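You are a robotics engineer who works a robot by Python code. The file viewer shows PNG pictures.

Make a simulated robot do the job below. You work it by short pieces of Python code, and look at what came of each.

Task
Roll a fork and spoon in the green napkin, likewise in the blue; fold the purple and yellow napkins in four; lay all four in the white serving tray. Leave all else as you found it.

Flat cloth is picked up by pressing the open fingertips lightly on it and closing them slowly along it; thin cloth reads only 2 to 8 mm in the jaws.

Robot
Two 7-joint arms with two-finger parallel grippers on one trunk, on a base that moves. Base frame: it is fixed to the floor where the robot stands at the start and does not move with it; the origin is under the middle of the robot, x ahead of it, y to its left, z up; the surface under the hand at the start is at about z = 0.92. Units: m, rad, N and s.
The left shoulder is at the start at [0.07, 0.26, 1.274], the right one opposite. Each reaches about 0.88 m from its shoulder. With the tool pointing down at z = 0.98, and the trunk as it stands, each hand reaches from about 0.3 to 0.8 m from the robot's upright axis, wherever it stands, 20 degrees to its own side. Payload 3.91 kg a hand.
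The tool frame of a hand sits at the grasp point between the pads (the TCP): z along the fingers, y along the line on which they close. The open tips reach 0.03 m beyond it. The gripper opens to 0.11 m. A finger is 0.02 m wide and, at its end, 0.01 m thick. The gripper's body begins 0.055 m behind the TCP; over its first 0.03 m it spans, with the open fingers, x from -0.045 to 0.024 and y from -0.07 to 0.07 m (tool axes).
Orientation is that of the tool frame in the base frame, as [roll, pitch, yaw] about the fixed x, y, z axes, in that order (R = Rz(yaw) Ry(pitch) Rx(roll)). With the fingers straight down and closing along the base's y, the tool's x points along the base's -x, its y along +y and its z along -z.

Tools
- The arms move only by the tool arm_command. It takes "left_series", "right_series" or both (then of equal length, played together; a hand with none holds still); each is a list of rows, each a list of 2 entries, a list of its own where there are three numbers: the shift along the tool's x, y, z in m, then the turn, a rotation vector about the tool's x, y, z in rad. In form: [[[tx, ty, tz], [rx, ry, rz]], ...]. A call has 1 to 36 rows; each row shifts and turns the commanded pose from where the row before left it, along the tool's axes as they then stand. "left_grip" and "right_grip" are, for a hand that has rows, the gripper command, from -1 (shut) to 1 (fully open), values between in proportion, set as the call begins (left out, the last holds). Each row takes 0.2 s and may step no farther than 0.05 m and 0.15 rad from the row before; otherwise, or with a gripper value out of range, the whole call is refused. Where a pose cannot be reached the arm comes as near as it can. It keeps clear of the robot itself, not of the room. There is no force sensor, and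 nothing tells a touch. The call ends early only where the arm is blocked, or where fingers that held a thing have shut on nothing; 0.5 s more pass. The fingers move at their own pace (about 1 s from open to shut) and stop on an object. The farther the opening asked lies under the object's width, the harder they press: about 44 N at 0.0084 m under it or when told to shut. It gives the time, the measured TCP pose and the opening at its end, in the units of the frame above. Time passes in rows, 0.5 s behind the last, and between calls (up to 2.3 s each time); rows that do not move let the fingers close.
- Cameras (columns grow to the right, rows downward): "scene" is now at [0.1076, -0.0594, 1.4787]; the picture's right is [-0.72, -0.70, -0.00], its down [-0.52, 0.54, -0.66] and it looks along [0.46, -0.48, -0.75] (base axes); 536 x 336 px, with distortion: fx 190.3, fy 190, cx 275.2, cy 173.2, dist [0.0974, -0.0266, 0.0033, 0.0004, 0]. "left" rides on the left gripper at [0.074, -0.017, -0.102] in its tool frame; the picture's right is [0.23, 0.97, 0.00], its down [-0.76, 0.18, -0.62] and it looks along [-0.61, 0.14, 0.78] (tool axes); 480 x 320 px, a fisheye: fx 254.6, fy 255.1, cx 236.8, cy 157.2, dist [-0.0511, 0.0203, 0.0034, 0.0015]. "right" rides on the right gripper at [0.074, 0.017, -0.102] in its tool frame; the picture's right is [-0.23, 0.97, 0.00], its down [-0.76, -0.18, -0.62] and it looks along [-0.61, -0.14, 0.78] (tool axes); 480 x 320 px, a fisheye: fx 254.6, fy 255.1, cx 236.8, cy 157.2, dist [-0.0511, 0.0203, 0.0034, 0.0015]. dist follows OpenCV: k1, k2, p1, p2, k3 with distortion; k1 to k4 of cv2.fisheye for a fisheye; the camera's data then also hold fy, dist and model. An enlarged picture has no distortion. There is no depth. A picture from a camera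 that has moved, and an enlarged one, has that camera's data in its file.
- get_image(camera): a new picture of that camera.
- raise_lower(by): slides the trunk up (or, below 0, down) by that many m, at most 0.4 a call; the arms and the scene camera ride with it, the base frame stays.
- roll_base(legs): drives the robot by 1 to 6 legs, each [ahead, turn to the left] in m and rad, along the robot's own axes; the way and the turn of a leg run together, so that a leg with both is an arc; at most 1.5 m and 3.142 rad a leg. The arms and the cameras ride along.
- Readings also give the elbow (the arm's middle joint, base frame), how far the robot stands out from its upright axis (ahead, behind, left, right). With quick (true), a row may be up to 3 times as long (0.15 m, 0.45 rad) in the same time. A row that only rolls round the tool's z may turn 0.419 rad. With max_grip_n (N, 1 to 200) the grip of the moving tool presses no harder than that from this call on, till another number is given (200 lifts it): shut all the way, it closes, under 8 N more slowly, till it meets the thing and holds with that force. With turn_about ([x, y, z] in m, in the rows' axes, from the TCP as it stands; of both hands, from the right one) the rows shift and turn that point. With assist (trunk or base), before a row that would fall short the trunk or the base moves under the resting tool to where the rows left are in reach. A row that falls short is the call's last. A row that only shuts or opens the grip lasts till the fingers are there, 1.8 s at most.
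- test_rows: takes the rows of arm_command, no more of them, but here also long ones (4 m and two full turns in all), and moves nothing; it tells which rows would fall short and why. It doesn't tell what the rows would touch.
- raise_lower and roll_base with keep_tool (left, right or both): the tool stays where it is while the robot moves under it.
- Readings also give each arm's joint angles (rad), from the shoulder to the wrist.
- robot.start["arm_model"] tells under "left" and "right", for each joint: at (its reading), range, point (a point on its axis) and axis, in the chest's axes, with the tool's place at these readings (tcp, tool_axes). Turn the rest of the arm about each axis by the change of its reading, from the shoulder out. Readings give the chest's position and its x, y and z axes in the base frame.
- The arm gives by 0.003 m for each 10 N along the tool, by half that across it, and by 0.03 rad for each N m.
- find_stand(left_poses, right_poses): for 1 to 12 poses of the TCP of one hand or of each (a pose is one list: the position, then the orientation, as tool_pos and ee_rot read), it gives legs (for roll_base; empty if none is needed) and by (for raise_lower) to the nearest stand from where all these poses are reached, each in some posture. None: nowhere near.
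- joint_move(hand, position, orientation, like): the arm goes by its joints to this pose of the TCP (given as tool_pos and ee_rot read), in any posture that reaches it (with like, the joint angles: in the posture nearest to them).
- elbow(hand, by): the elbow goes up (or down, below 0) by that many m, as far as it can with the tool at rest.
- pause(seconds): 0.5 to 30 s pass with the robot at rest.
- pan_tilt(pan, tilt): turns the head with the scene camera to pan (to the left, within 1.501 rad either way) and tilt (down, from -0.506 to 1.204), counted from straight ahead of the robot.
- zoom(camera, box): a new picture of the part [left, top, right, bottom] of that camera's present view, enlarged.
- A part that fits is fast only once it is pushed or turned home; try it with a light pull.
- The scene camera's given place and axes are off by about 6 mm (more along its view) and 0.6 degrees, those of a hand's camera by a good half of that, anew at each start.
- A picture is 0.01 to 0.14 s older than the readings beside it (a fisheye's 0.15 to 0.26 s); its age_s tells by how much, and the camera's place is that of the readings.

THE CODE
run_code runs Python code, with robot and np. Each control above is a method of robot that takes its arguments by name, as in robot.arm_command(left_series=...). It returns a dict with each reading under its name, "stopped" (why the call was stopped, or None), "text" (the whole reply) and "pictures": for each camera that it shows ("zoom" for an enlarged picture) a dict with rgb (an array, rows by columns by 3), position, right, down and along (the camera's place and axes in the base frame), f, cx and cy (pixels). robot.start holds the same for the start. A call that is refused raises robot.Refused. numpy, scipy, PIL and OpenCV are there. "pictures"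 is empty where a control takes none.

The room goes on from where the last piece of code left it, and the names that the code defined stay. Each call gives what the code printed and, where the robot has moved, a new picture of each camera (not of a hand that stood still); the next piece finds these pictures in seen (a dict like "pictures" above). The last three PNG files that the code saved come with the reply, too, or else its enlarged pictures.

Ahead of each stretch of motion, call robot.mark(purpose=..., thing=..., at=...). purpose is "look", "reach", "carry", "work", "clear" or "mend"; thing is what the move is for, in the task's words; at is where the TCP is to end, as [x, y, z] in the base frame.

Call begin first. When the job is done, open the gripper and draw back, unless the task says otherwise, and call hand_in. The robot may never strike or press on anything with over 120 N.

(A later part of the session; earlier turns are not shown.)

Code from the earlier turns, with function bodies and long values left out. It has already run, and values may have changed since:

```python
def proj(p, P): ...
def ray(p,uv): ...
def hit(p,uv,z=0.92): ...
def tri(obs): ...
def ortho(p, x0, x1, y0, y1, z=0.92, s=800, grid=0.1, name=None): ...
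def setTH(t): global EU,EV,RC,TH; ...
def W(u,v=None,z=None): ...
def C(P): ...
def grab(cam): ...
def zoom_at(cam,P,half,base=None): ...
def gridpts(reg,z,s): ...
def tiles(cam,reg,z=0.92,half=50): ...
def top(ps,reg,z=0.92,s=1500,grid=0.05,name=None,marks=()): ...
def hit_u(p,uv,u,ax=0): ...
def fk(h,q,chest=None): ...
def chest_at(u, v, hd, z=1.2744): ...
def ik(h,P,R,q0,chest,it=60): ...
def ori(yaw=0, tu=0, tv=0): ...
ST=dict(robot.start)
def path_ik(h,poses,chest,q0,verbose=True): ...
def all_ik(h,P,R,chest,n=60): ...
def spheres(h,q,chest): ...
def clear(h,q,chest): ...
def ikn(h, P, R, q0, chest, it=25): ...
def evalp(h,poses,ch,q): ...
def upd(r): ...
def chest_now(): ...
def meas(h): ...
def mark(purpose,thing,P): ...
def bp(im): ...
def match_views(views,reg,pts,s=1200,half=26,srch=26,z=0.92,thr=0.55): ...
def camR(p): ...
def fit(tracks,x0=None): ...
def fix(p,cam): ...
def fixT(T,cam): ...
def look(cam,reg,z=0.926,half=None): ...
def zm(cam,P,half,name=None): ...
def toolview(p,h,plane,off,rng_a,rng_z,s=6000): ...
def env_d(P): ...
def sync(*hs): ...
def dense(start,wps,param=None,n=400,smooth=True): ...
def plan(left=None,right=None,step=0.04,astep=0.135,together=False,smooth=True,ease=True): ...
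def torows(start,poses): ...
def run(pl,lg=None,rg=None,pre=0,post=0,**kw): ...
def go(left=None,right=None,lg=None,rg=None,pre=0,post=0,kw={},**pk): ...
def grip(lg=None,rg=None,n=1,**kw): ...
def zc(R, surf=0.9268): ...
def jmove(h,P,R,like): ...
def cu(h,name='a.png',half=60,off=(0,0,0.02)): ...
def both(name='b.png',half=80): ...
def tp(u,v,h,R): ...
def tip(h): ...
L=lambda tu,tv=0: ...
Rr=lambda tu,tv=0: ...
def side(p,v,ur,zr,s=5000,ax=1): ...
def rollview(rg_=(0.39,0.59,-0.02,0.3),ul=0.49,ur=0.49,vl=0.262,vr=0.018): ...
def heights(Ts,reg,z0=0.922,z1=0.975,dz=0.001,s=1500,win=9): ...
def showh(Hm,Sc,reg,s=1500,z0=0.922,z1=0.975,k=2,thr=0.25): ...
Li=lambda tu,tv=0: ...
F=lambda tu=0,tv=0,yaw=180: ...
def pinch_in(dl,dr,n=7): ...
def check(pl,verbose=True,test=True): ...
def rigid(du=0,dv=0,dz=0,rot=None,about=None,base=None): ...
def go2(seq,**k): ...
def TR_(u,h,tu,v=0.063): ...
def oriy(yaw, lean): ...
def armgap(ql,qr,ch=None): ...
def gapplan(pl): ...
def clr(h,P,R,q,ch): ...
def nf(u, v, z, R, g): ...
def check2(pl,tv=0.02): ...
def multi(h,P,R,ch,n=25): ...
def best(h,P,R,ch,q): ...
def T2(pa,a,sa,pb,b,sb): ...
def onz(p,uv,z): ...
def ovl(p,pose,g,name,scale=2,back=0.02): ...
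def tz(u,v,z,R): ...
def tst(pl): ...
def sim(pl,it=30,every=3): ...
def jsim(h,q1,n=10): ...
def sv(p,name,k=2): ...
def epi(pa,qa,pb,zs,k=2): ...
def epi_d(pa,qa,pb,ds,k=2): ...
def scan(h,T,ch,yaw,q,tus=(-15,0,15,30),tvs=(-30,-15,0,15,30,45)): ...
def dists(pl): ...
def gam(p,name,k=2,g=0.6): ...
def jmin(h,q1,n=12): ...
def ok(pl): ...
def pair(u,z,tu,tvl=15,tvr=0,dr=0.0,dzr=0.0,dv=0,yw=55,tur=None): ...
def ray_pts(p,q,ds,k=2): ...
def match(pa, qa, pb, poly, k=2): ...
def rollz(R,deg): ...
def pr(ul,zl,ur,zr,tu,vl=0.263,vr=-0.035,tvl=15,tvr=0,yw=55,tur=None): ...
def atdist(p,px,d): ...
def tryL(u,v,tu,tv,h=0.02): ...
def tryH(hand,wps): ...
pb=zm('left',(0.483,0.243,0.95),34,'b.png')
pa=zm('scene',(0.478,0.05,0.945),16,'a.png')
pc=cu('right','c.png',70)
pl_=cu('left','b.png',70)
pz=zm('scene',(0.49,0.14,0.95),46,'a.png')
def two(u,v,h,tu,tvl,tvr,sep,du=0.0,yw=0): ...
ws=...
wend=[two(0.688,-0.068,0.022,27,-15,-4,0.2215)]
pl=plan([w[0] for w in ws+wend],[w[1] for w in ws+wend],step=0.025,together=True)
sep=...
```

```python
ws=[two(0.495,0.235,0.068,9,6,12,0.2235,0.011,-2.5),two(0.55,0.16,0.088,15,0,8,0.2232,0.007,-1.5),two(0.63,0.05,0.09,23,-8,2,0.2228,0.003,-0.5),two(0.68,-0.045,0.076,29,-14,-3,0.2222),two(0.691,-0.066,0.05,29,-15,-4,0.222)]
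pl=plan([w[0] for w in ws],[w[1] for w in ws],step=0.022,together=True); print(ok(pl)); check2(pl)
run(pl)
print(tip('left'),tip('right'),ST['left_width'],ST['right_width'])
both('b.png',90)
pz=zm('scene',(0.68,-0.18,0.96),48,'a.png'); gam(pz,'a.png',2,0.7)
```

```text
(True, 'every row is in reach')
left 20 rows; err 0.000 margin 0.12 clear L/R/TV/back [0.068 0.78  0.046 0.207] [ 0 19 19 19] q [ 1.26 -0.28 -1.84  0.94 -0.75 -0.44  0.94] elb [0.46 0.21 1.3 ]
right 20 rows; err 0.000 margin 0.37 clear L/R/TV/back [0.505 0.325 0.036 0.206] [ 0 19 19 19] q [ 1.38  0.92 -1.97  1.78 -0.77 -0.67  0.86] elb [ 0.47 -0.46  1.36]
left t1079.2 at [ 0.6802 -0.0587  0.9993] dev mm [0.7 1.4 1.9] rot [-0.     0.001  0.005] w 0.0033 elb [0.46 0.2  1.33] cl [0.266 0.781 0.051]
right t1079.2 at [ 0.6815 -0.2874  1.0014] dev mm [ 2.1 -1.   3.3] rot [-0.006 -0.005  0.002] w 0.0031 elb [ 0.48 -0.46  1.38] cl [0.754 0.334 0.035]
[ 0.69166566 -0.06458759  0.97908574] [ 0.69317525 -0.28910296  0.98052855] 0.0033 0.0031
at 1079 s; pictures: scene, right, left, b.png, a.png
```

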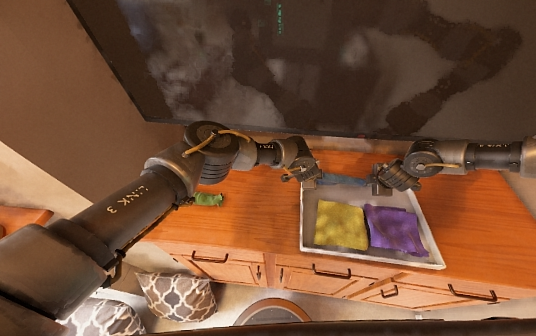

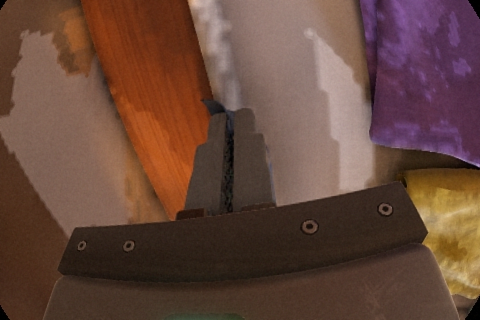

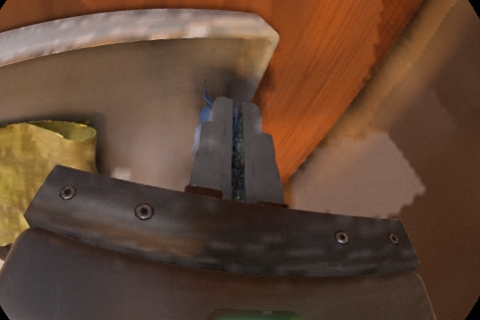

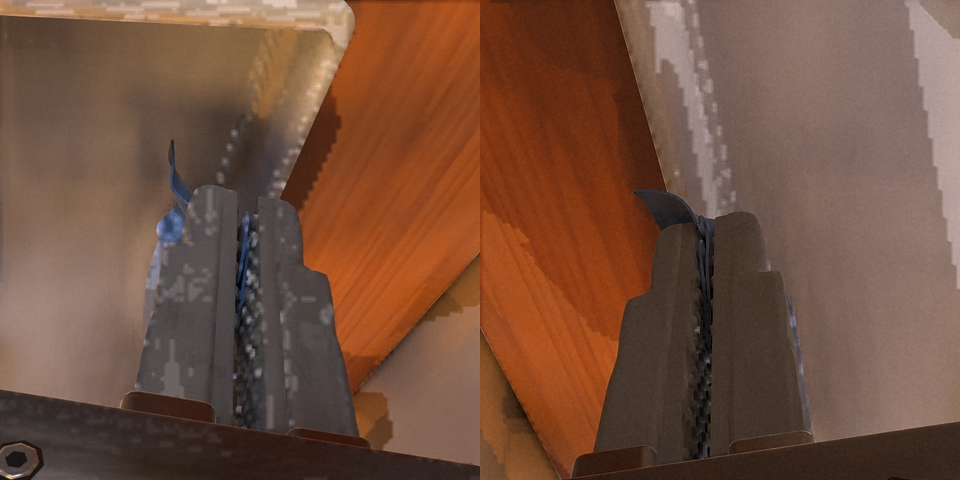

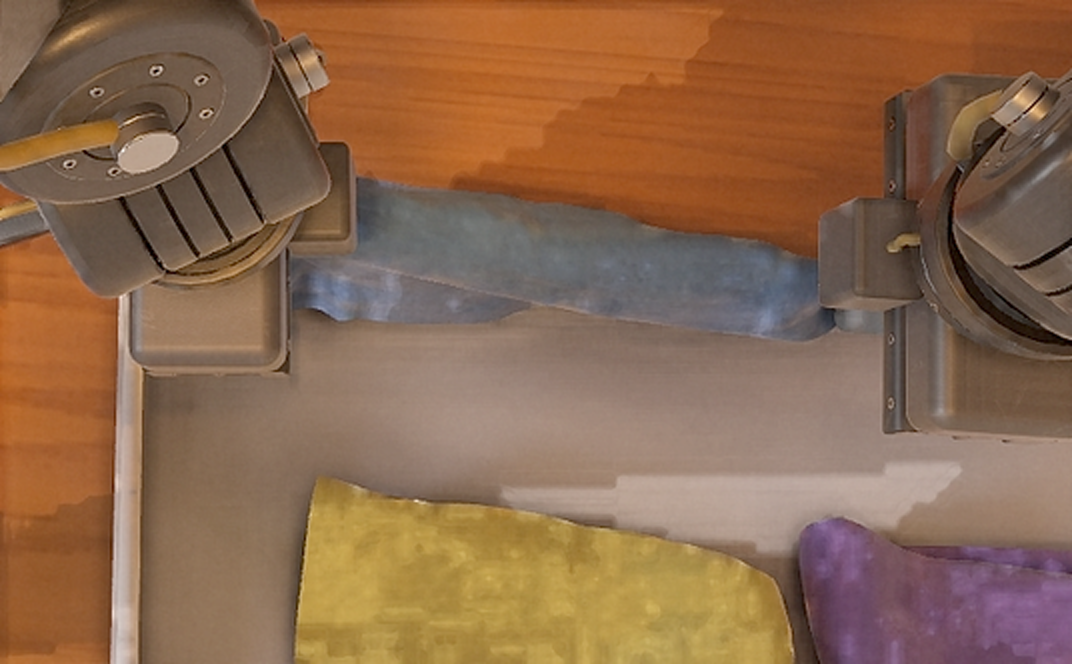

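```python
pb=zm('left',(0.68,-0.07,0.955),55,'b.png'); gam(pb,'b.png',2,0.65)
pa=zm('scene',(0.68,-0.13,0.96),22,'a.png'); gam(pa,'a.png',2,0.65)
print(pb['position'],pa['position'])
for z in (0.932,0.945,0.96):
    print(z,[np.round(onz(pz,(px[0]/2,px[1]/2),z),3) for px in [(293,303),(340,321),(480,322),(530,306),(330,262)]])
```

```text
[ 0.582351   -0.22231333  1.05934997] [ 0.20488358 -0.04913853  1.61174816]
0.932 [array([ 0.705, -0.091,  0.932]), array([ 0.698, -0.109,  0.932]), array([ 0.704, -0.164,  0.932]), array([ 0.714, -0.184,  0.932]), array([ 0.727, -0.106,  0.932])]
0.945 [array([ 0.695, -0.089,  0.945]), array([ 0.689, -0.106,  0.945]), array([ 0.695, -0.16 ,  0.945]), array([ 0.705, -0.18 ,  0.945]), array([ 0.717, -0.103,  0.945])]
0.96 [array([ 0.684, -0.086,  0.96 ]), array([ 0.678, -0.103,  0.96 ]), array([ 0.684, -0.155,  0.96 ]), array([ 0.693, -0.175,  0.96 ]), array([ 0.705, -0.1  ,  0.96 ])]
at 1079 s; pictures: b.png, a.png
```

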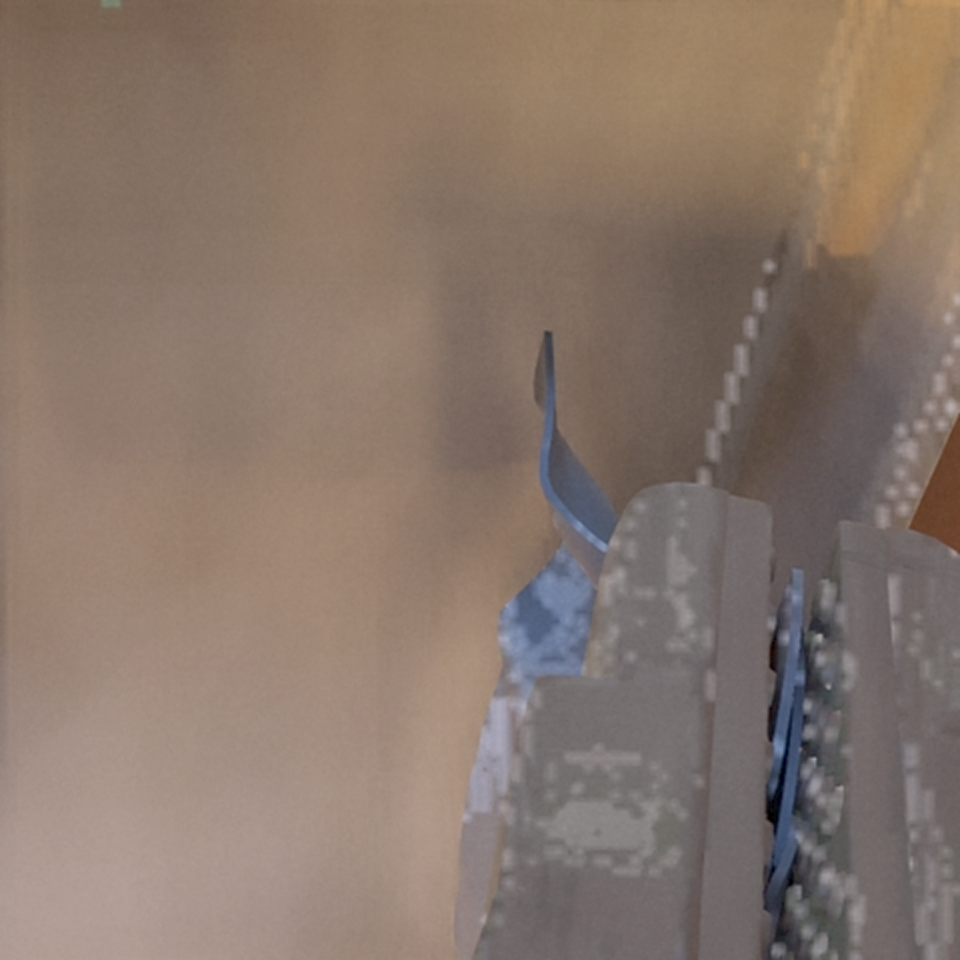

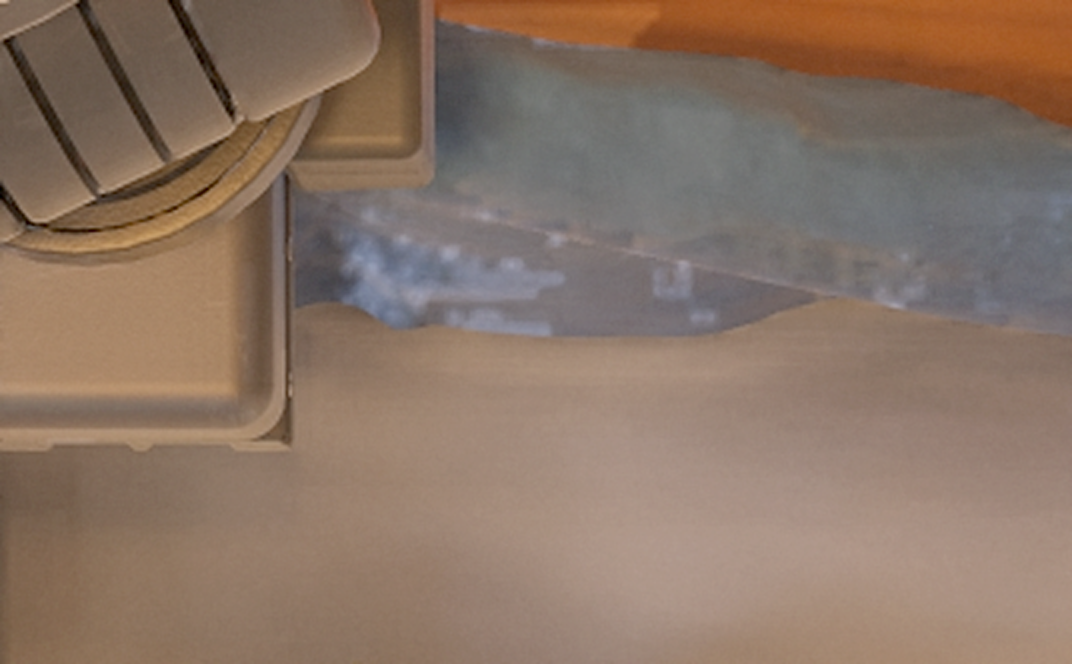

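```python
for n,px in [('corner',(548,331)),('bend',(543,480)),('bulge',(500,620)),('edge',(470,790)),('edge2',(457,920))]:
    print(n,[tuple(np.round(onz(pb,(px[0]/2,px[1]/2),z),3)) for z in (0.932,0.94,0.95,0.96,0.97)])
for n,px in [('a',(300,306)),('b',(400,328)),('c',(600,337)),('d',(830,298))]:
    print(n,[tuple(np.round(onz(pa,(px[0]/2,px[1]/2),z),3)) for z in (0.932,0.94,0.95,0.96,0.97)])
for n,px,z in [('wall foot',(770,262),.931),('wall foot',(705,470),.931),('rim in',(950,350),.957),('rim in',(880,515),.957)]:
    print(n,np.round(onz(pb,(px[0]/2,px[1]/2),z),3))
```

```text
corner [(np.float64(0.694), np.float64(-0.073), np.float64(0.932)), (np.float64(0.689), np.float64(-0.066), np.float64(0.94)), (np.float64(0.684), np.float64(-0.057), np.float64(0.95)), (np.float64(0.678), np.float64(-0.049), np.float64(0.96)), (np.float64(0.672), np.float64(-0.041), np.float64(0.97))]
bend [(np.float64(0.697), np.float64(-0.09), np.float64(0.932)), (np.float64(0.692), np.float64(-0.082), np.float64(0.94)), (np.float64(0.686), np.float64(-0.073), np.float64(0.95)), (np.float64(0.681), np.float64(-0.063), np.float64(0.96)), (np.float64(0.675), np.float64(-0.053), np.float64(0.97))]
bulge [(np.float64(0.696), np.float64(-0.109), np.float64(0.932)), (np.float64(0.691), np.float64(-0.1), np.float64(0.94)), (np.float64(0.686), np.float64(-0.089), np.float64(0.95)), (np.float64(0.68), np.float64(-0.078), np.float64(0.96)), (np.float64(0.674), np.float64(-0.066), np.float64(0.97))]
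edge [(np.float64(0.698), np.float64(-0.137), np.float64(0.932)), (np.float64(0.693), np.float64(-0.126), np.float64(0.94)), (np.float64(0.687), np.float64(-0.113), np.float64(0.95)), (np.float64(0.681), np.float64(-0.099), np.float64(0.96)), (np.float64(0.675), np.float64(-0.086), np.float64(0.97))]
edge2 [(np.float64(0.701), np.float64(-0.164), np.float64(0.932)), (np.float64(0.696), np.float64(-0.151), np.float64(0.94)), (np.float64(0.689), np.float64(-0.136), np.float64(0.95)), (np.float64(0.683), np.float64(-0.12), np.float64(0.96)), (np.float64(0.677), np.float64(-0.104), np.float64(0.97))]
a [(np.float64(0.702), np.float64(-0.091), np.float64(0.932)), (np.float64(0.696), np.float64(-0.09), np.float64(0.94)), (np.float64(0.689), np.float64(-0.088), np.float64(0.95)), (np.float64(0.681), np.float64(-0.086), np.float64(0.96)), (np.float64(0.674), np.float64(-0.084), np.float64(0.97))]
b [(np.float64(0.699), np.float64(-0.109), np.float64(0.932)), (np.float64(0.693), np.float64(-0.107), np.float64(0.94)), (np.float64(0.686), np.float64(-0.105), np.float64(0.95)), (np.float64(0.679), np.float64(-0.103), np.float64(0.96)), (np.float64(0.671), np.float64(-0.101), np.float64(0.97))]
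c [(np.float64(0.701), np.float64(-0.145), np.float64(0.932)), (np.float64(0.695), np.float64(-0.143), np.float64(0.94)), (np.float64(0.688), np.float64(-0.141), np.float64(0.95)), (np.float64(0.681), np.float64(-0.138), np.float64(0.96)), (np.float64(0.674), np.float64(-0.135), np.float64(0.97))]
d [(np.float64(0.715), np.float64(-0.188), np.float64(0.932)), (np.float64(0.709), np.float64(-0.185), np.float64(0.94)), (np.float64(0.701), np.float64(-0.182), np.float64(0.95)), (np.float64(0.694), np.float64(-0.179), np.float64(0.96)), (np.float64(0.687), np.float64(-0.175), np.float64(0.97))]
wall foot [ 0.715 -0.067  0.931]
wall foot [ 0.715 -0.092  0.931]
rim in [ 0.715 -0.055  0.957]
rim in [ 0.716 -0.073  0.957]
at 1079 s; pictures: none, as the robot has not moved
```

```python
wl=[tp(0.711,-0.067,0.056,ori(274,33,-17)),tp(0.709,-0.067,0.044,ori(274,32,-17)),tp(0.698,-0.068,0.033,ori(272,29,-16)),tp(0.687,-0.068,0.024,ori(270,27,-15))]
wr=[tp(0.693,-0.288,0.052,ori(94,30,-5)),tp(0.693,-0.288,0.043,ori(94,30,-5)),tp(0.690,-0.2895,0.032,ori(92,28,-4)),tp(0.686,-0.2895,0.023,ori(90,27,-4))]
print(np.round(ori(274,33,-17),3))
pl=plan(wl,wr,step=0.008,together=True); print(ok(pl)); check2(pl); sim(pl,every=2)
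```

```text
[[ 0.024  0.844  0.537]
 [ 0.949  0.149 -0.276]
 [-0.313  0.516 -0.797]]
(True, 'every row is in reach')
left 9 rows; err 0.000 margin 0.09 clear L/R/TV/back [0.257 0.778 0.041 0.193] [3 6 5 3] q [ 1.15 -0.29 -1.71  0.83 -0.74 -0.47  0.75] elb [0.44 0.2  1.27]
right 9 rows; err 0.000 margin 0.49 clear L/R/TV/back [0.754 0.327 0.034 0.206] [3 8 6 5] q [ 1.27  0.91 -1.87  1.71 -0.77 -0.66  0.79] elb [ 0.47 -0.46  1.33]
l 0 0.000 0.14 [ 1.2  -0.26 -1.71  0.93 -0.76 -0.51  0.81] elb [0.45 0.22 1.28] wr [ 0.59 -0.01  1.16] [0.25 0.78 0.04]
l 2 0.000 0.17 [ 1.08 -0.23 -1.46  0.91 -0.69 -0.67  0.55] elb [0.44 0.23 1.25] wr [ 0.6  -0.01  1.16] [0.25 0.78 0.04]
l 4 0.000 0.17 [ 1.   -0.23 -1.35  0.88 -0.64 -0.71  0.4 ] elb [0.43 0.22 1.23] wr [ 0.6  -0.01  1.14] [0.25 0.78 0.04]
l 6 0.000 0.15 [ 0.96 -0.25 -1.27  0.85 -0.68 -0.75  0.3 ] elb [0.42 0.22 1.22] wr [ 0.59 -0.01  1.14] [0.26 0.78 0.05]
l 8 0.000 0.14 [ 0.93 -0.26 -1.22  0.85 -0.7  -0.8   0.23] elb [0.42 0.21 1.21] wr [ 0.59 -0.01  1.13] [0.26 0.78 0.05]
r 0 0.000 0.66 [ 1.33  0.93 -1.88  1.77 -0.81 -0.69  0.82] elb [ 0.47 -0.47  1.35] wr [ 0.59 -0.27  1.16] [0.75 0.32 0.04]
r 2 0.000 0.61 [ 1.25  0.94 -1.76  1.77 -0.86 -0.73  0.74] elb [ 0.46 -0.47  1.33] wr [ 0.59 -0.27  1.16] [0.75 0.32 0.04]
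r 4 0.000 0.63 [ 1.19  0.94 -1.71  1.75 -0.84 -0.74  0.69] elb [ 0.46 -0.47  1.32] wr [ 0.59 -0.27  1.15] [0.75 0.32 0.04]
r 6 0.000 0.63 [ 1.16  0.94 -1.67  1.72 -0.84 -0.7   0.69] elb [ 0.45 -0.47  1.31] wr [ 0.59 -0.28  1.15] [0.75 0.32 0.03]
r 8 0.000 0.63 [ 1.14  0.93 -1.66  1.71 -0.84 -0.7   0.72] elb [ 0.45 -0.47  1.31] wr [ 0.59 -0.28  1.14] [0.75 0.32 0.03]
at 1079 s; pictures: scene
```

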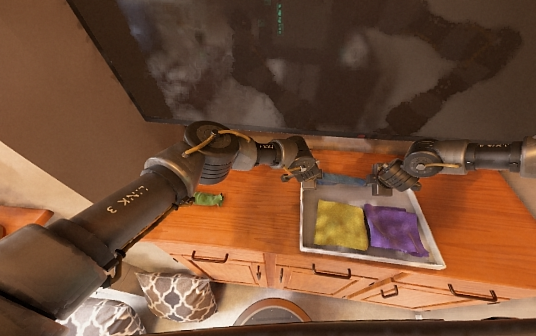

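```python
wl=[tp(0.711,-0.067,0.056,ori(267,33,-17)),tp(0.709,-0.067,0.044,ori(267,32,-17)),tp(0.698,-0.068,0.033,ori(269,29,-16)),tp(0.687,-0.068,0.024,ori(270,27,-15))]
wr=[tp(0.693,-0.288,0.052,ori(87,30,-5)),tp(0.693,-0.288,0.043,ori(87,30,-5)),tp(0.690,-0.2895,0.032,ori(89,28,-4)),tp(0.686,-0.2895,0.023,ori(90,27,-4))]
pl=plan(wl,wr,step=0.008,together=True); print(ok(pl)); check2(pl)
run(pl)
print(tip('left'),tip('right'),ST['left_width'],ST['right_width'])
both('b.png',80)
pz=zm('scene',(0.68,-0.18,0.95),44,'a.png'); gam(pz,'a.png',2,0.7)
```

```text
(True, 'every row is in reach')
left 9 rows; err 0.000 margin 0.09 clear L/R/TV/back [0.258 0.778 0.042 0.194] [3 8 5 2] q [ 1.15 -0.29 -1.69  0.83 -0.74 -0.48  0.73] elb [0.44 0.2  1.27]
right 9 rows; err 0.000 margin 0.49 clear L/R/TV/back [0.754 0.327 0.034 0.205] [3 6 6 5] q [ 1.27  0.91 -1.88  1.71 -0.76 -0.66  0.79] elb [ 0.47 -0.46  1.33]
left t1081.6 at [ 0.6762 -0.061   0.9729] dev mm [0.  1.  1.1] rot [-0.006  0.001  0.005] w 0.0033 elb [0.46 0.19 1.3 ] cl [0.271 0.779 0.049]
right t1081.6 at [ 0.6767 -0.2895  0.9747] dev mm [ 1.6 -1.6  3.2] rot [-0.005 -0.007 -0.001] w 0.0031 elb [ 0.48 -0.45  1.36] cl [0.755 0.338 0.034]
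[ 0.68703534 -0.06703679  0.9523338 ] [ 0.6877282  -0.29124367  0.95345174] 0.0033 0.0031
at 1082 s; pictures: scene, right, left, b.png, a.png
```

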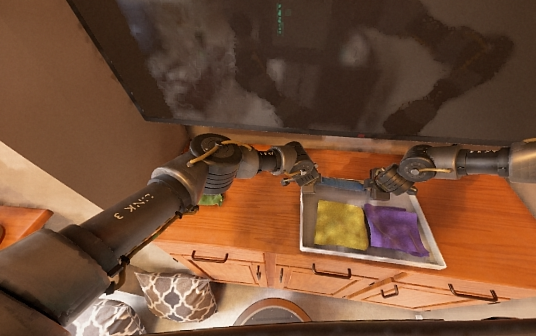

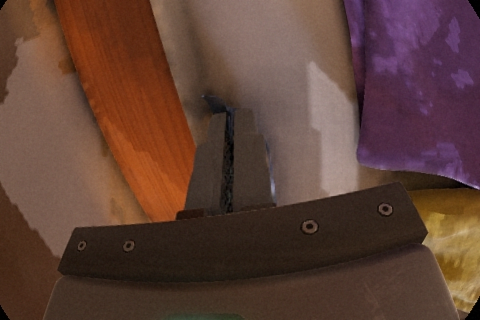

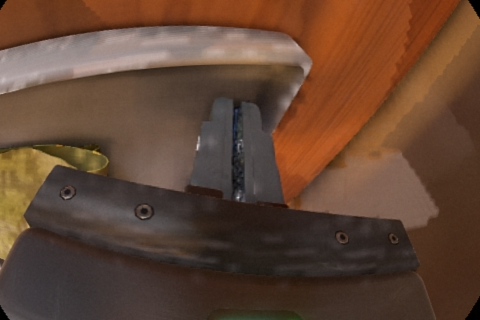

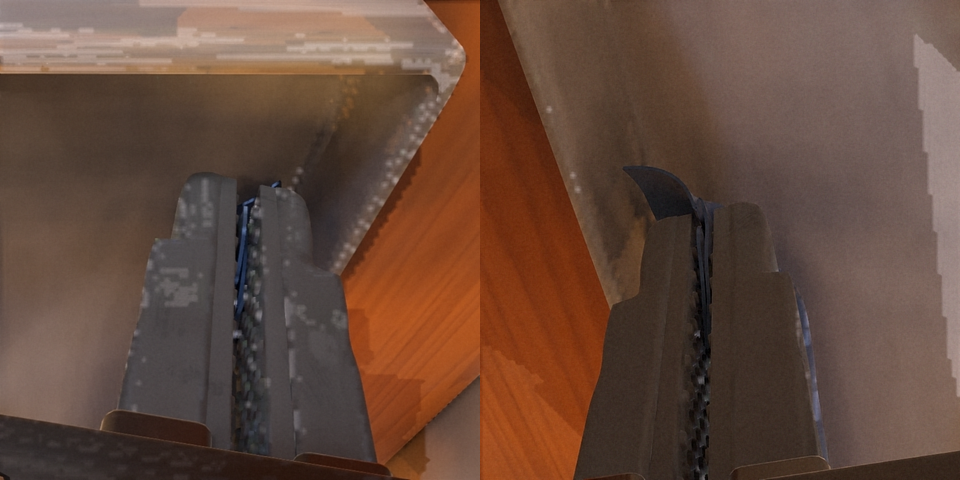

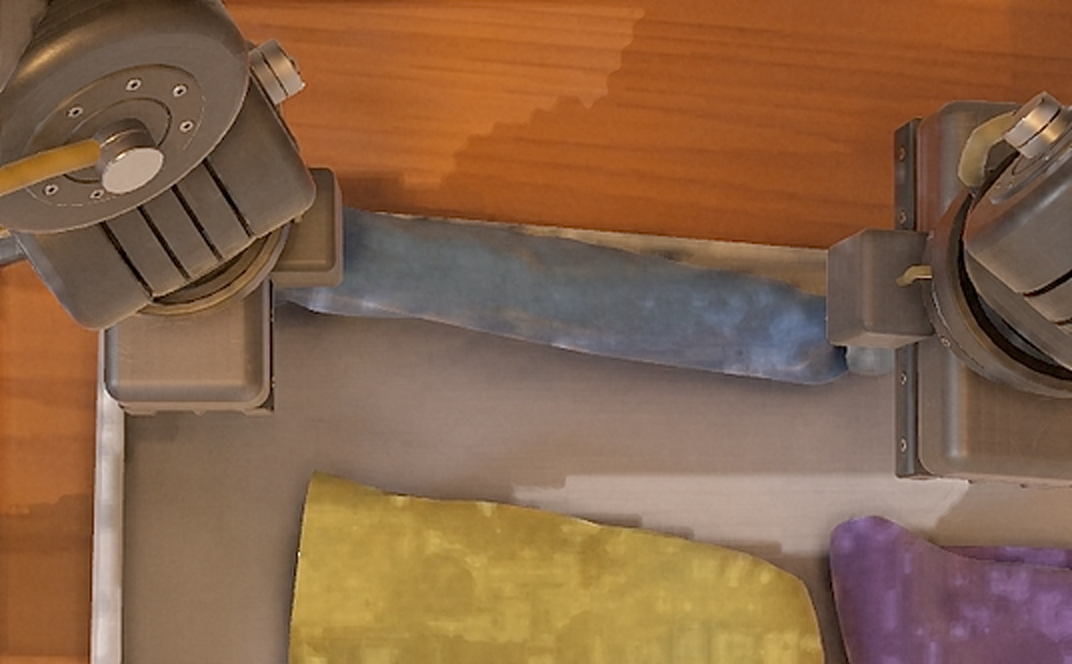

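```python
RL,RR=ori(270,27,-15),ori(90,27,-4)
go([tp(0.688,-0.069,0.0155,RL)],[tp(0.687,-0.2885,0.0135,RR)],step=0.006)
mark('clear','blue napkin roll',(0.64,-0.04,1.03))
go([tp(0.688,-0.068,0.019,RL)],[tp(0.687,-0.2895,0.017,RR)],lg=0.028,rg=0.028,pre=1,post=1,step=0.004)
both('b.png',80)
pz=zm('scene',(0.68,-0.18,0.95),44,'a.png'); gam(pz,'a.png',2,0.7)
```

```text
left t1082.5 at [ 0.6775 -0.0611  0.9643] dev mm [0.3 1.9 1. ] rot [-0.006 -0.001  0.005] w 0.0033 elb [0.45 0.19 1.3 ] cl [0.274 0.779 0.051]
right t1082.5 at [ 0.6772 -0.289   0.9656] dev mm [ 1.1 -2.1  3.6] rot [-0.005 -0.007 -0.001] w 0.0031 elb [ 0.49 -0.45  1.35] cl [0.755 0.341 0.035]
left t1083.7 at [ 0.6776 -0.0605  0.9682] dev mm [0.3 1.5 1.4] rot [-0.005 -0.001  0.003] w 0.0283 elb [0.45 0.19 1.3 ] cl [0.273 0.779 0.05 ]
right t1083.7 at [ 0.6777 -0.289   0.969 ] dev mm [ 1.6 -1.1  3.5] rot [-0.005 -0.008 -0.001] w 0.0281 elb [ 0.48 -0.45  1.36] cl [0.755 0.341 0.034]
at 1084 s; pictures: scene, right, left, b.png, a.png
```

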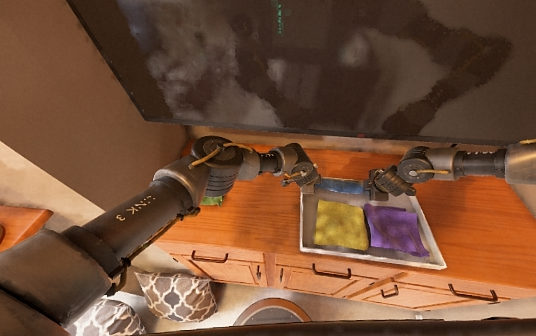

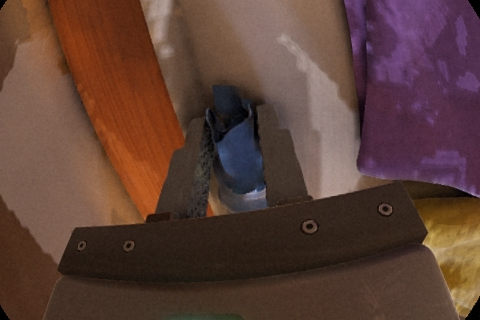

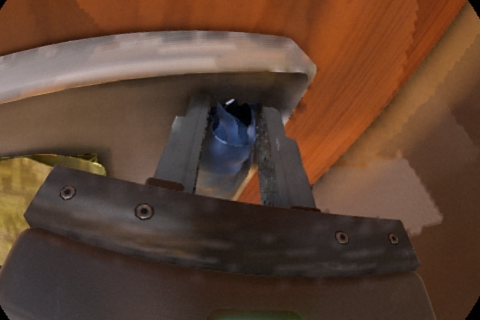

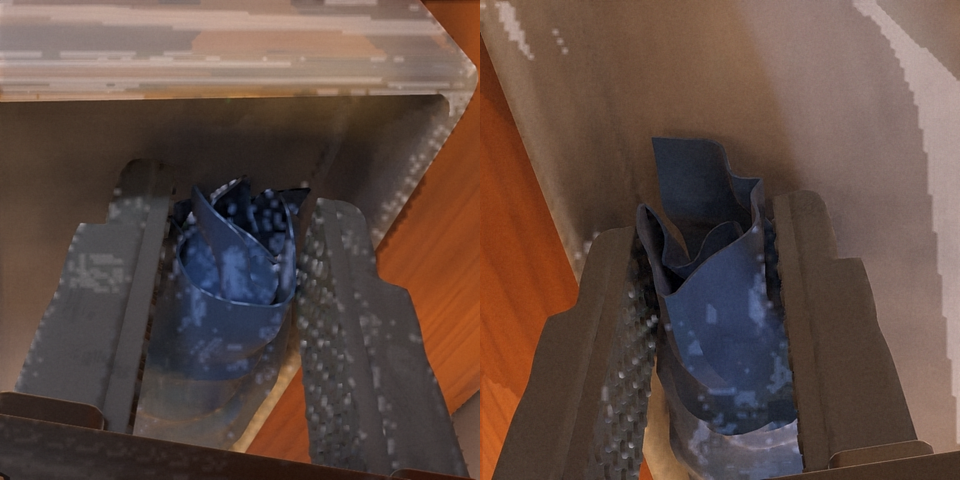

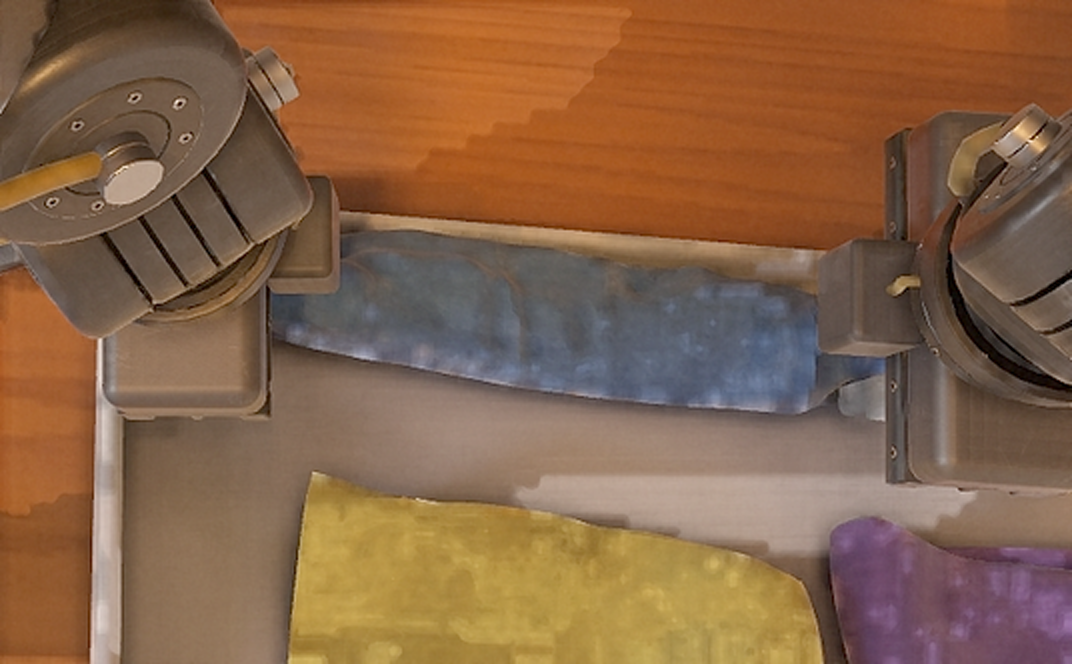

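```python
pb=cu('left','b.png',80)
for px,z in [((100,99),.957),((300,97),.957),((440,97),.957),((240,178),.945),((305,190),.932)]:
    print(px,np.round(onz(pb,px,z),4))
print(tip('left'))
Rg=ori(90,6,22)
wl=[tp(0.687,-0.058,0.023,RL),tp(0.677,-0.054,0.052,RL),tp(0.645,-0.02,0.095,ori(270,24,-12)),tz(0.56,0.17,1.08,L(14,3)),tz(0.49,0.35,1.11,L(8,22)),tz(0.475,0.43,1.11,L(6,32)),tz(0.475,0.43,1.11,L(6,32))]
wr=[tp(0.687,-0.312,0.02,RR),tp(0.677,-0.322,0.05,RR),tp(0.645,-0.29,0.095,ori(90,24,-2)),tz(0.59,-0.12,1.05,ori(90,14,6)),tz(0.572,0.07,1.04,ori(90,9,15)),tp(0.571,0.22,0.08,ori(90,7,21)),tp(0.571,0.278,0.055,Rg)]
pl=plan(wl,wr,step=0.04,together=True); print(ok(pl)); check2(pl); gapplan(pl)
pl2=plan(wl+[wl[-1]],wr+[tp(0.571,0.308,0.006,Rg)],step=0.04,together=True); print(ok(pl2)); check2(pl2); gapplan(pl2)
```

```text
(100, 99) [ 0.6509 -0.024   0.957 ]
(300, 97) [ 0.6822 -0.0239  0.957 ]
(440, 97) [ 0.7109 -0.0242  0.957 ]
(240, 178) [ 0.686  -0.0523  0.945 ]
(305, 190) [ 0.7156 -0.071   0.932 ]
[ 0.688386   -0.06655431  0.94764992]
(True, 'every row is in reach')
left 21 rows; err 0.000 margin 0.10 clear L/R/TV/back [0.036 0.786 0.048 0.207] [16  0  0  0] q [ 1.94  0.3  -2.43  2.18 -1.33 -0.19  1.61] elb [0.44 0.44 1.53]
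right 21 rows; err 0.000 margin 0.16 clear L/R/TV/back [0.269 0.298 0.035 0.207] [20  2 13  0] q [ 1.35 -0.25 -1.88  1.08 -0.86 -0.14  1.46] elb [ 0.51 -0.05  1.33]
arm gap min 0.066 at row 20, end 0.066
(True, 'every row is in reach')
left 22 rows; err 0.000 margin 0.10 clear L/R/TV/back [0.036 0.786 0.048 0.207] [16  0  0  0] q [ 1.94  0.3  -2.43  2.18 -1.33 -0.19  1.61] elb [0.44 0.44 1.53]
right 22 rows; err 0.000 margin 0.01 clear L/R/TV/back [0.239 0.298 0.035 0.207] [21  2 13  0] q [ 1.22 -0.39 -1.91  0.74 -0.8  -0.08  1.29] elb [ 0.47 -0.01  1.29]
arm gap min 0.063 at row 21, end 0.063
at 1084 s; pictures: scene, b.png
```

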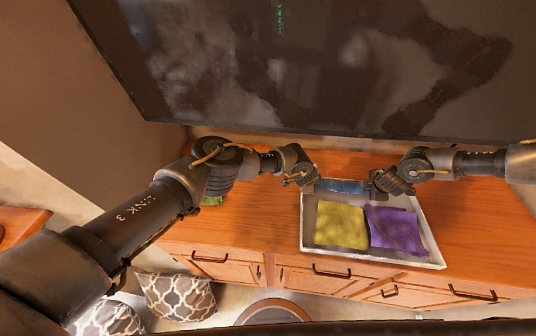

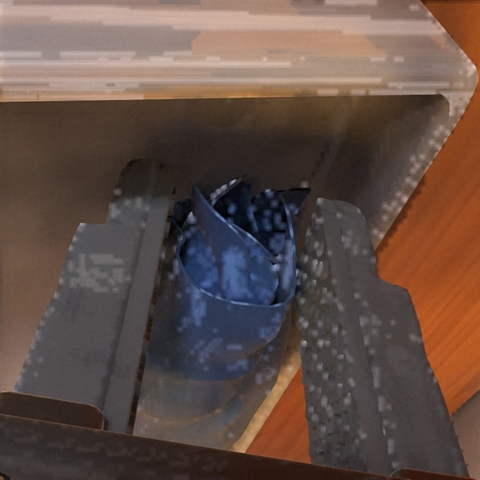

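```python
wl=[tp(0.687,-0.050,0.023,RL),tp(0.677,-0.046,0.052,RL),tp(0.645,-0.01,0.095,ori(270,24,-12))]
wr=[tp(0.687,-0.312,0.02,RR),tp(0.677,-0.322,0.05,RR),tp(0.645,-0.30,0.095,ori(90,24,-2))]
pl=plan(wl,wr,step=0.02,together=True); print(ok(pl)); check2(pl)
run(pl)
both('b.png',130)
pz=zm('scene',(0.68,-0.18,0.95),44,'a.png'); gam(pz,'a.png',2,0.7)
```

```text
(True, 'every row is in reach')
left 8 rows; err 0.000 margin 0.09 clear L/R/TV/back [0.201 0.785 0.046 0.206] [7 0 1 0] q [ 1.34 -0.11 -1.7   1.32 -1.05 -0.52  1.14] elb [0.47 0.28 1.33]
right 8 rows; err 0.000 margin 0.47 clear L/R/TV/back [0.755 0.291 0.036 0.207] [0 5 0 0] q [ 1.46  1.04 -1.89  1.97 -1.   -0.59  0.98] elb [ 0.45 -0.5   1.38]
left t1085.8 at [ 0.6358 -0.0036  1.0449] dev mm [0.5 1.6 1.3] rot [-0.003 -0.003  0.001] w 0.0283 elb [0.48 0.27 1.36] cl [0.208 0.834 0.062]
right t1085.8 at [ 0.6369 -0.301   1.047 ] dev mm [ 1.7 -1.8  2.9] rot [-0.01  -0.005 -0.001] w 0.0281 elb [ 0.46 -0.49  1.41] cl [0.755 0.302 0.06 ]
at 1086 s; pictures: scene, right, left, b.png, a.png
```

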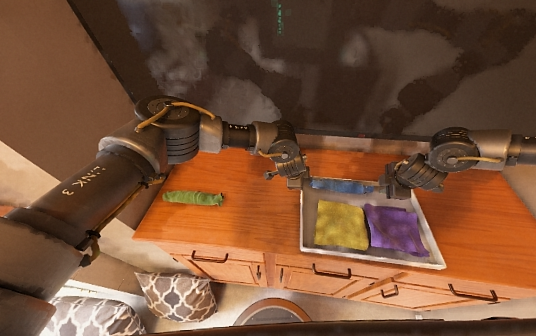

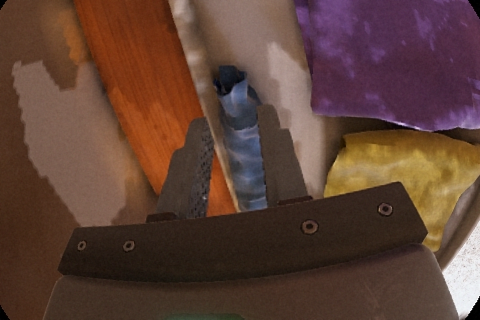

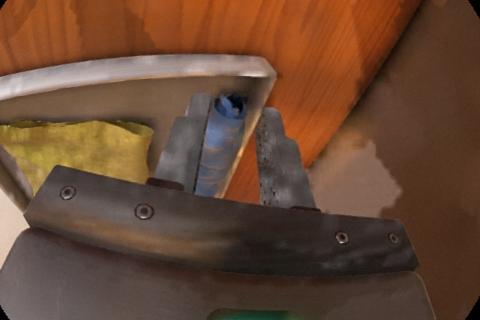

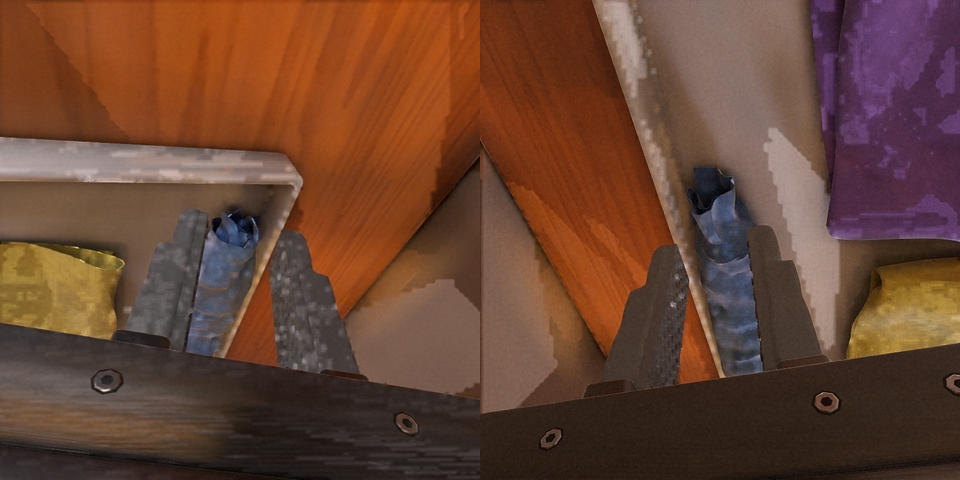

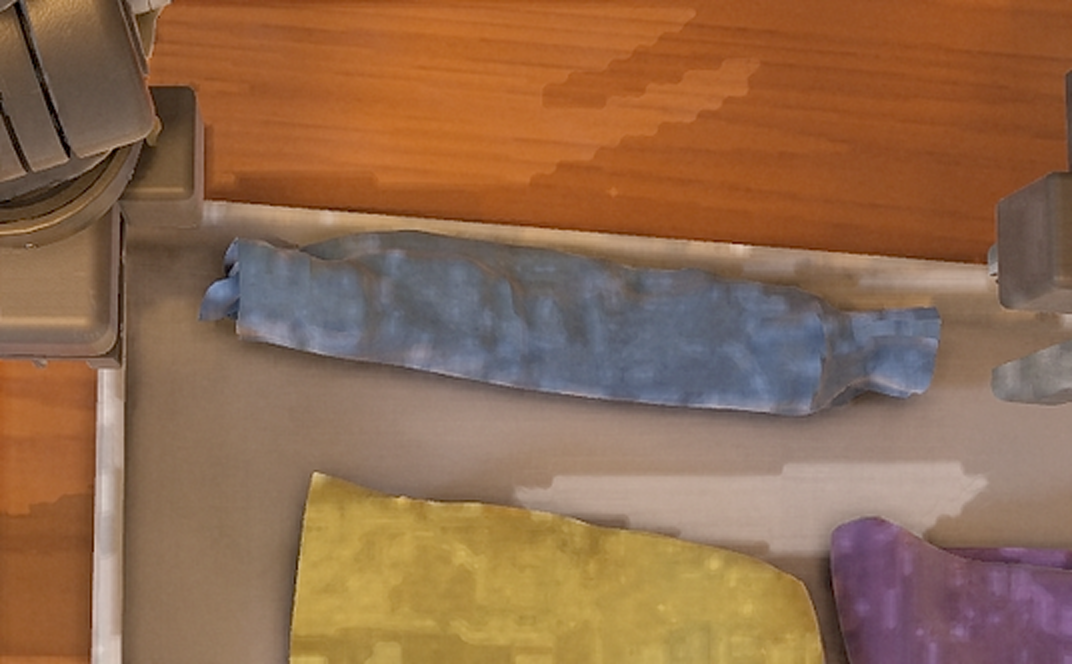

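```python
for n,px,z in [('B near',(238,335),.936),('B near',(400,370),.936),('B near',(600,402),.936),('B near',(810,414),.936),('B near',(925,395),.936),('B L',(200,315),.945),('B R',(940,312),.945),('Y',(314,473),.935),('Y',(550,513),.94),('Y',(770,572),.95),('P',(865,517),.958),('P',(960,547),.94)]:
    print(n,np.round(onz(pz,(px[0]/2,px[1]/2),z),3))
Rg=ori(90,7,26)
wl=[tz(0.56,0.17,1.08,L(14,3)),tz(0.49,0.35,1.11,L(8,22)),tz(0.475,0.43,1.11,L(6,32)),tz(0.475,0.43,1.11,L(6,32))]
wr=[tz(0.59,-0.12,1.05,ori(90,14,7)),tz(0.572,0.07,1.04,ori(90,9,17)),tp(0.571,0.22,0.08,ori(90,7,24)),tp(0.571,0.276,0.056,Rg)]
pl=plan(wl,wr,step=0.045,together=True); print(ok(pl)); check2(pl); gapplan(pl)
pl2=plan(wl+[wl[-1]],wr+[tp(0.571,0.31,0.006,Rg)],step=0.04,together=True); print(ok(pl2)); check2(pl2); gapplan(pl2)
mark('reach','green napkin roll',(0.568,0.30,0.955))
run(pl,rg=0.068)
pc=cu('right','c.png',100); gam(pc,'c.png',2,0.7)
```

```text
B near [ 0.678 -0.073  0.936]
B near [ 0.67  -0.13   0.936]
B near [ 0.664 -0.199  0.936]
B near [ 0.668 -0.272  0.936]
B near [ 0.681 -0.314  0.936]
B L [ 0.679 -0.058  0.945]
B R [ 0.711 -0.321  0.945]
Y [ 0.624 -0.099  0.935]
Y [ 0.615 -0.176  0.94 ]
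Y [ 0.595 -0.243  0.95 ]
P [ 0.614 -0.273  0.958]
P [ 0.618 -0.311  0.94 ]
(True, 'every row is in reach')
left 15 rows; err 0.000 margin 0.13 clear L/R/TV/back [0.037 0.849 0.056 0.251] [11  0  1  0] q [ 1.94  0.3  -2.43  2.18 -1.33 -0.19  1.62] elb [0.44 0.44 1.53]
right 15 rows; err 0.000 margin 0.22 clear L/R/TV/back [0.277 0.308 0.035 0.249] [14  0  9  0] q [ 1.33 -0.18 -1.86  1.17 -0.79 -0.21  1.44] elb [ 0.52 -0.07  1.32]
arm gap min 0.084 at row 14, end 0.084
(True, 'every row is in reach')
left 19 rows; err 0.000 margin 0.13 clear L/R/TV/back [0.037 0.846 0.056 0.25 ] [13  0  1  0] q [ 1.94  0.3  -2.43  2.18 -1.33 -0.19  1.62] elb [0.44 0.44 1.53]
right 19 rows; err 0.000 margin 0.08 clear L/R/TV/back [0.243 0.307 0.035 0.248] [18  0 10  0] q [ 1.2  -0.32 -1.87  0.85 -0.73 -0.15  1.28] elb [ 0.48 -0.03  1.28]
arm gap min 0.077 at row 18, end 0.077
left t1089.3 at [0.4718 0.4196 1.1293] dev mm [-0.8  2.3 -0.9] rot [-0.007 -0.003 -0.001] w 0.0283 elb [0.44 0.44 1.52] cl [0.032 1.095 0.142]
right t1089.3 at [0.5696 0.2642 1.0051] dev mm [ 1.4 -1.3  0.5] rot [-0.01  -0.001 -0.003] w 0.0681 elb [ 0.52 -0.07  1.32] cl [0.278 0.628 0.073]
at 1089 s; pictures: scene, right, left, c.png
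```

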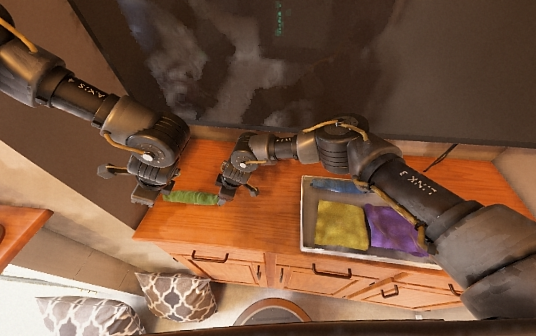

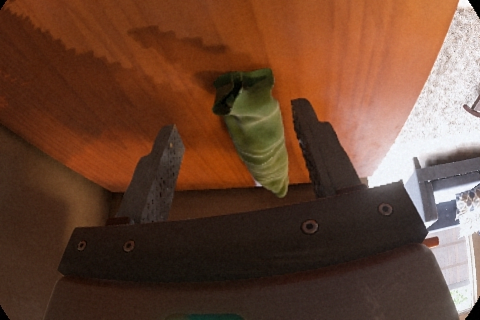

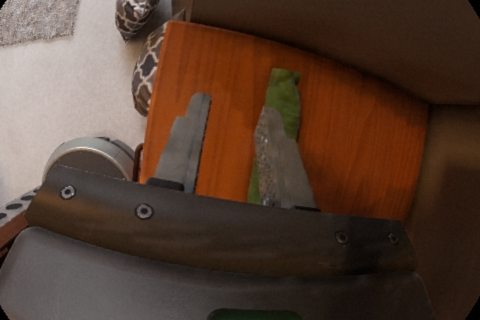

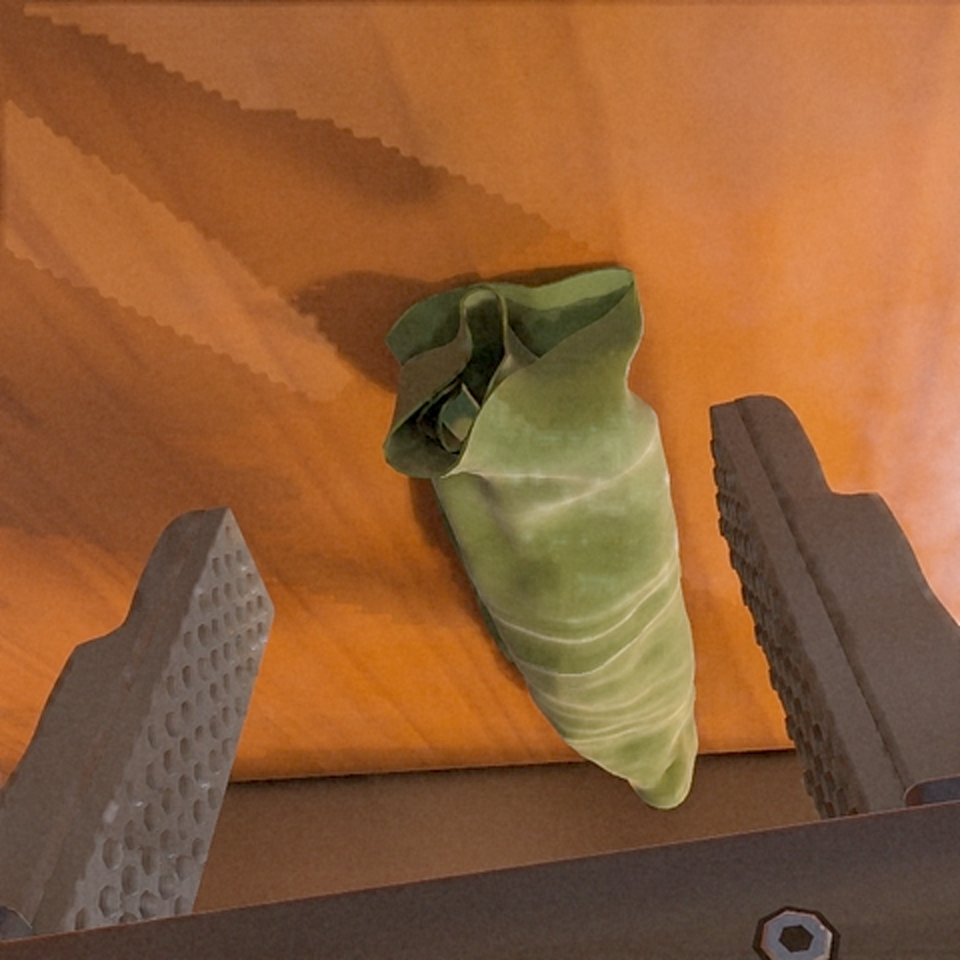

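```python
for n,px,z in [('near bottom',(635,272),.929),('tail',(388,340),.929),('bottom',(490,283),.929),('top far',(385,455),.96),('top',(445,477),.962),('rim mid',(530,365),.945),('neck near',(628,385),.935),('body near',(660,420),.936),('body near',(690,650),.936),('body far',(440,500),.94),('body far',(510,655),.94)]:
    print(n,np.round(onz(pc,(px[0]/2,px[1]/2),z),4))
pb=zm('right',(0.577,0.295,0.945),28,'b.png'); gam(pb,'b.png',2,0.5)
pa=zm('scene',(0.57,0.41,0.94),36,'a.png'); gam(pa,'a.png',2,0.7)
```

```text
near bottom [0.549  0.2856 0.929 ]
tail [0.5962 0.2929 0.929 ]
bottom [0.5741 0.2829 0.929 ]
top far [0.5926 0.287  0.96  ]
top [0.5835 0.2925 0.962 ]
rim mid [0.5676 0.2869 0.945 ]
neck near [0.5528 0.3077 0.935 ]
body near [0.5477 0.3183 0.936 ]
body near [0.5479 0.4275 0.936 ]
body far [0.5963 0.3314 0.94  ]
body far [0.5983 0.413  0.94  ]
at 1089 s; pictures: b.png, a.png
```

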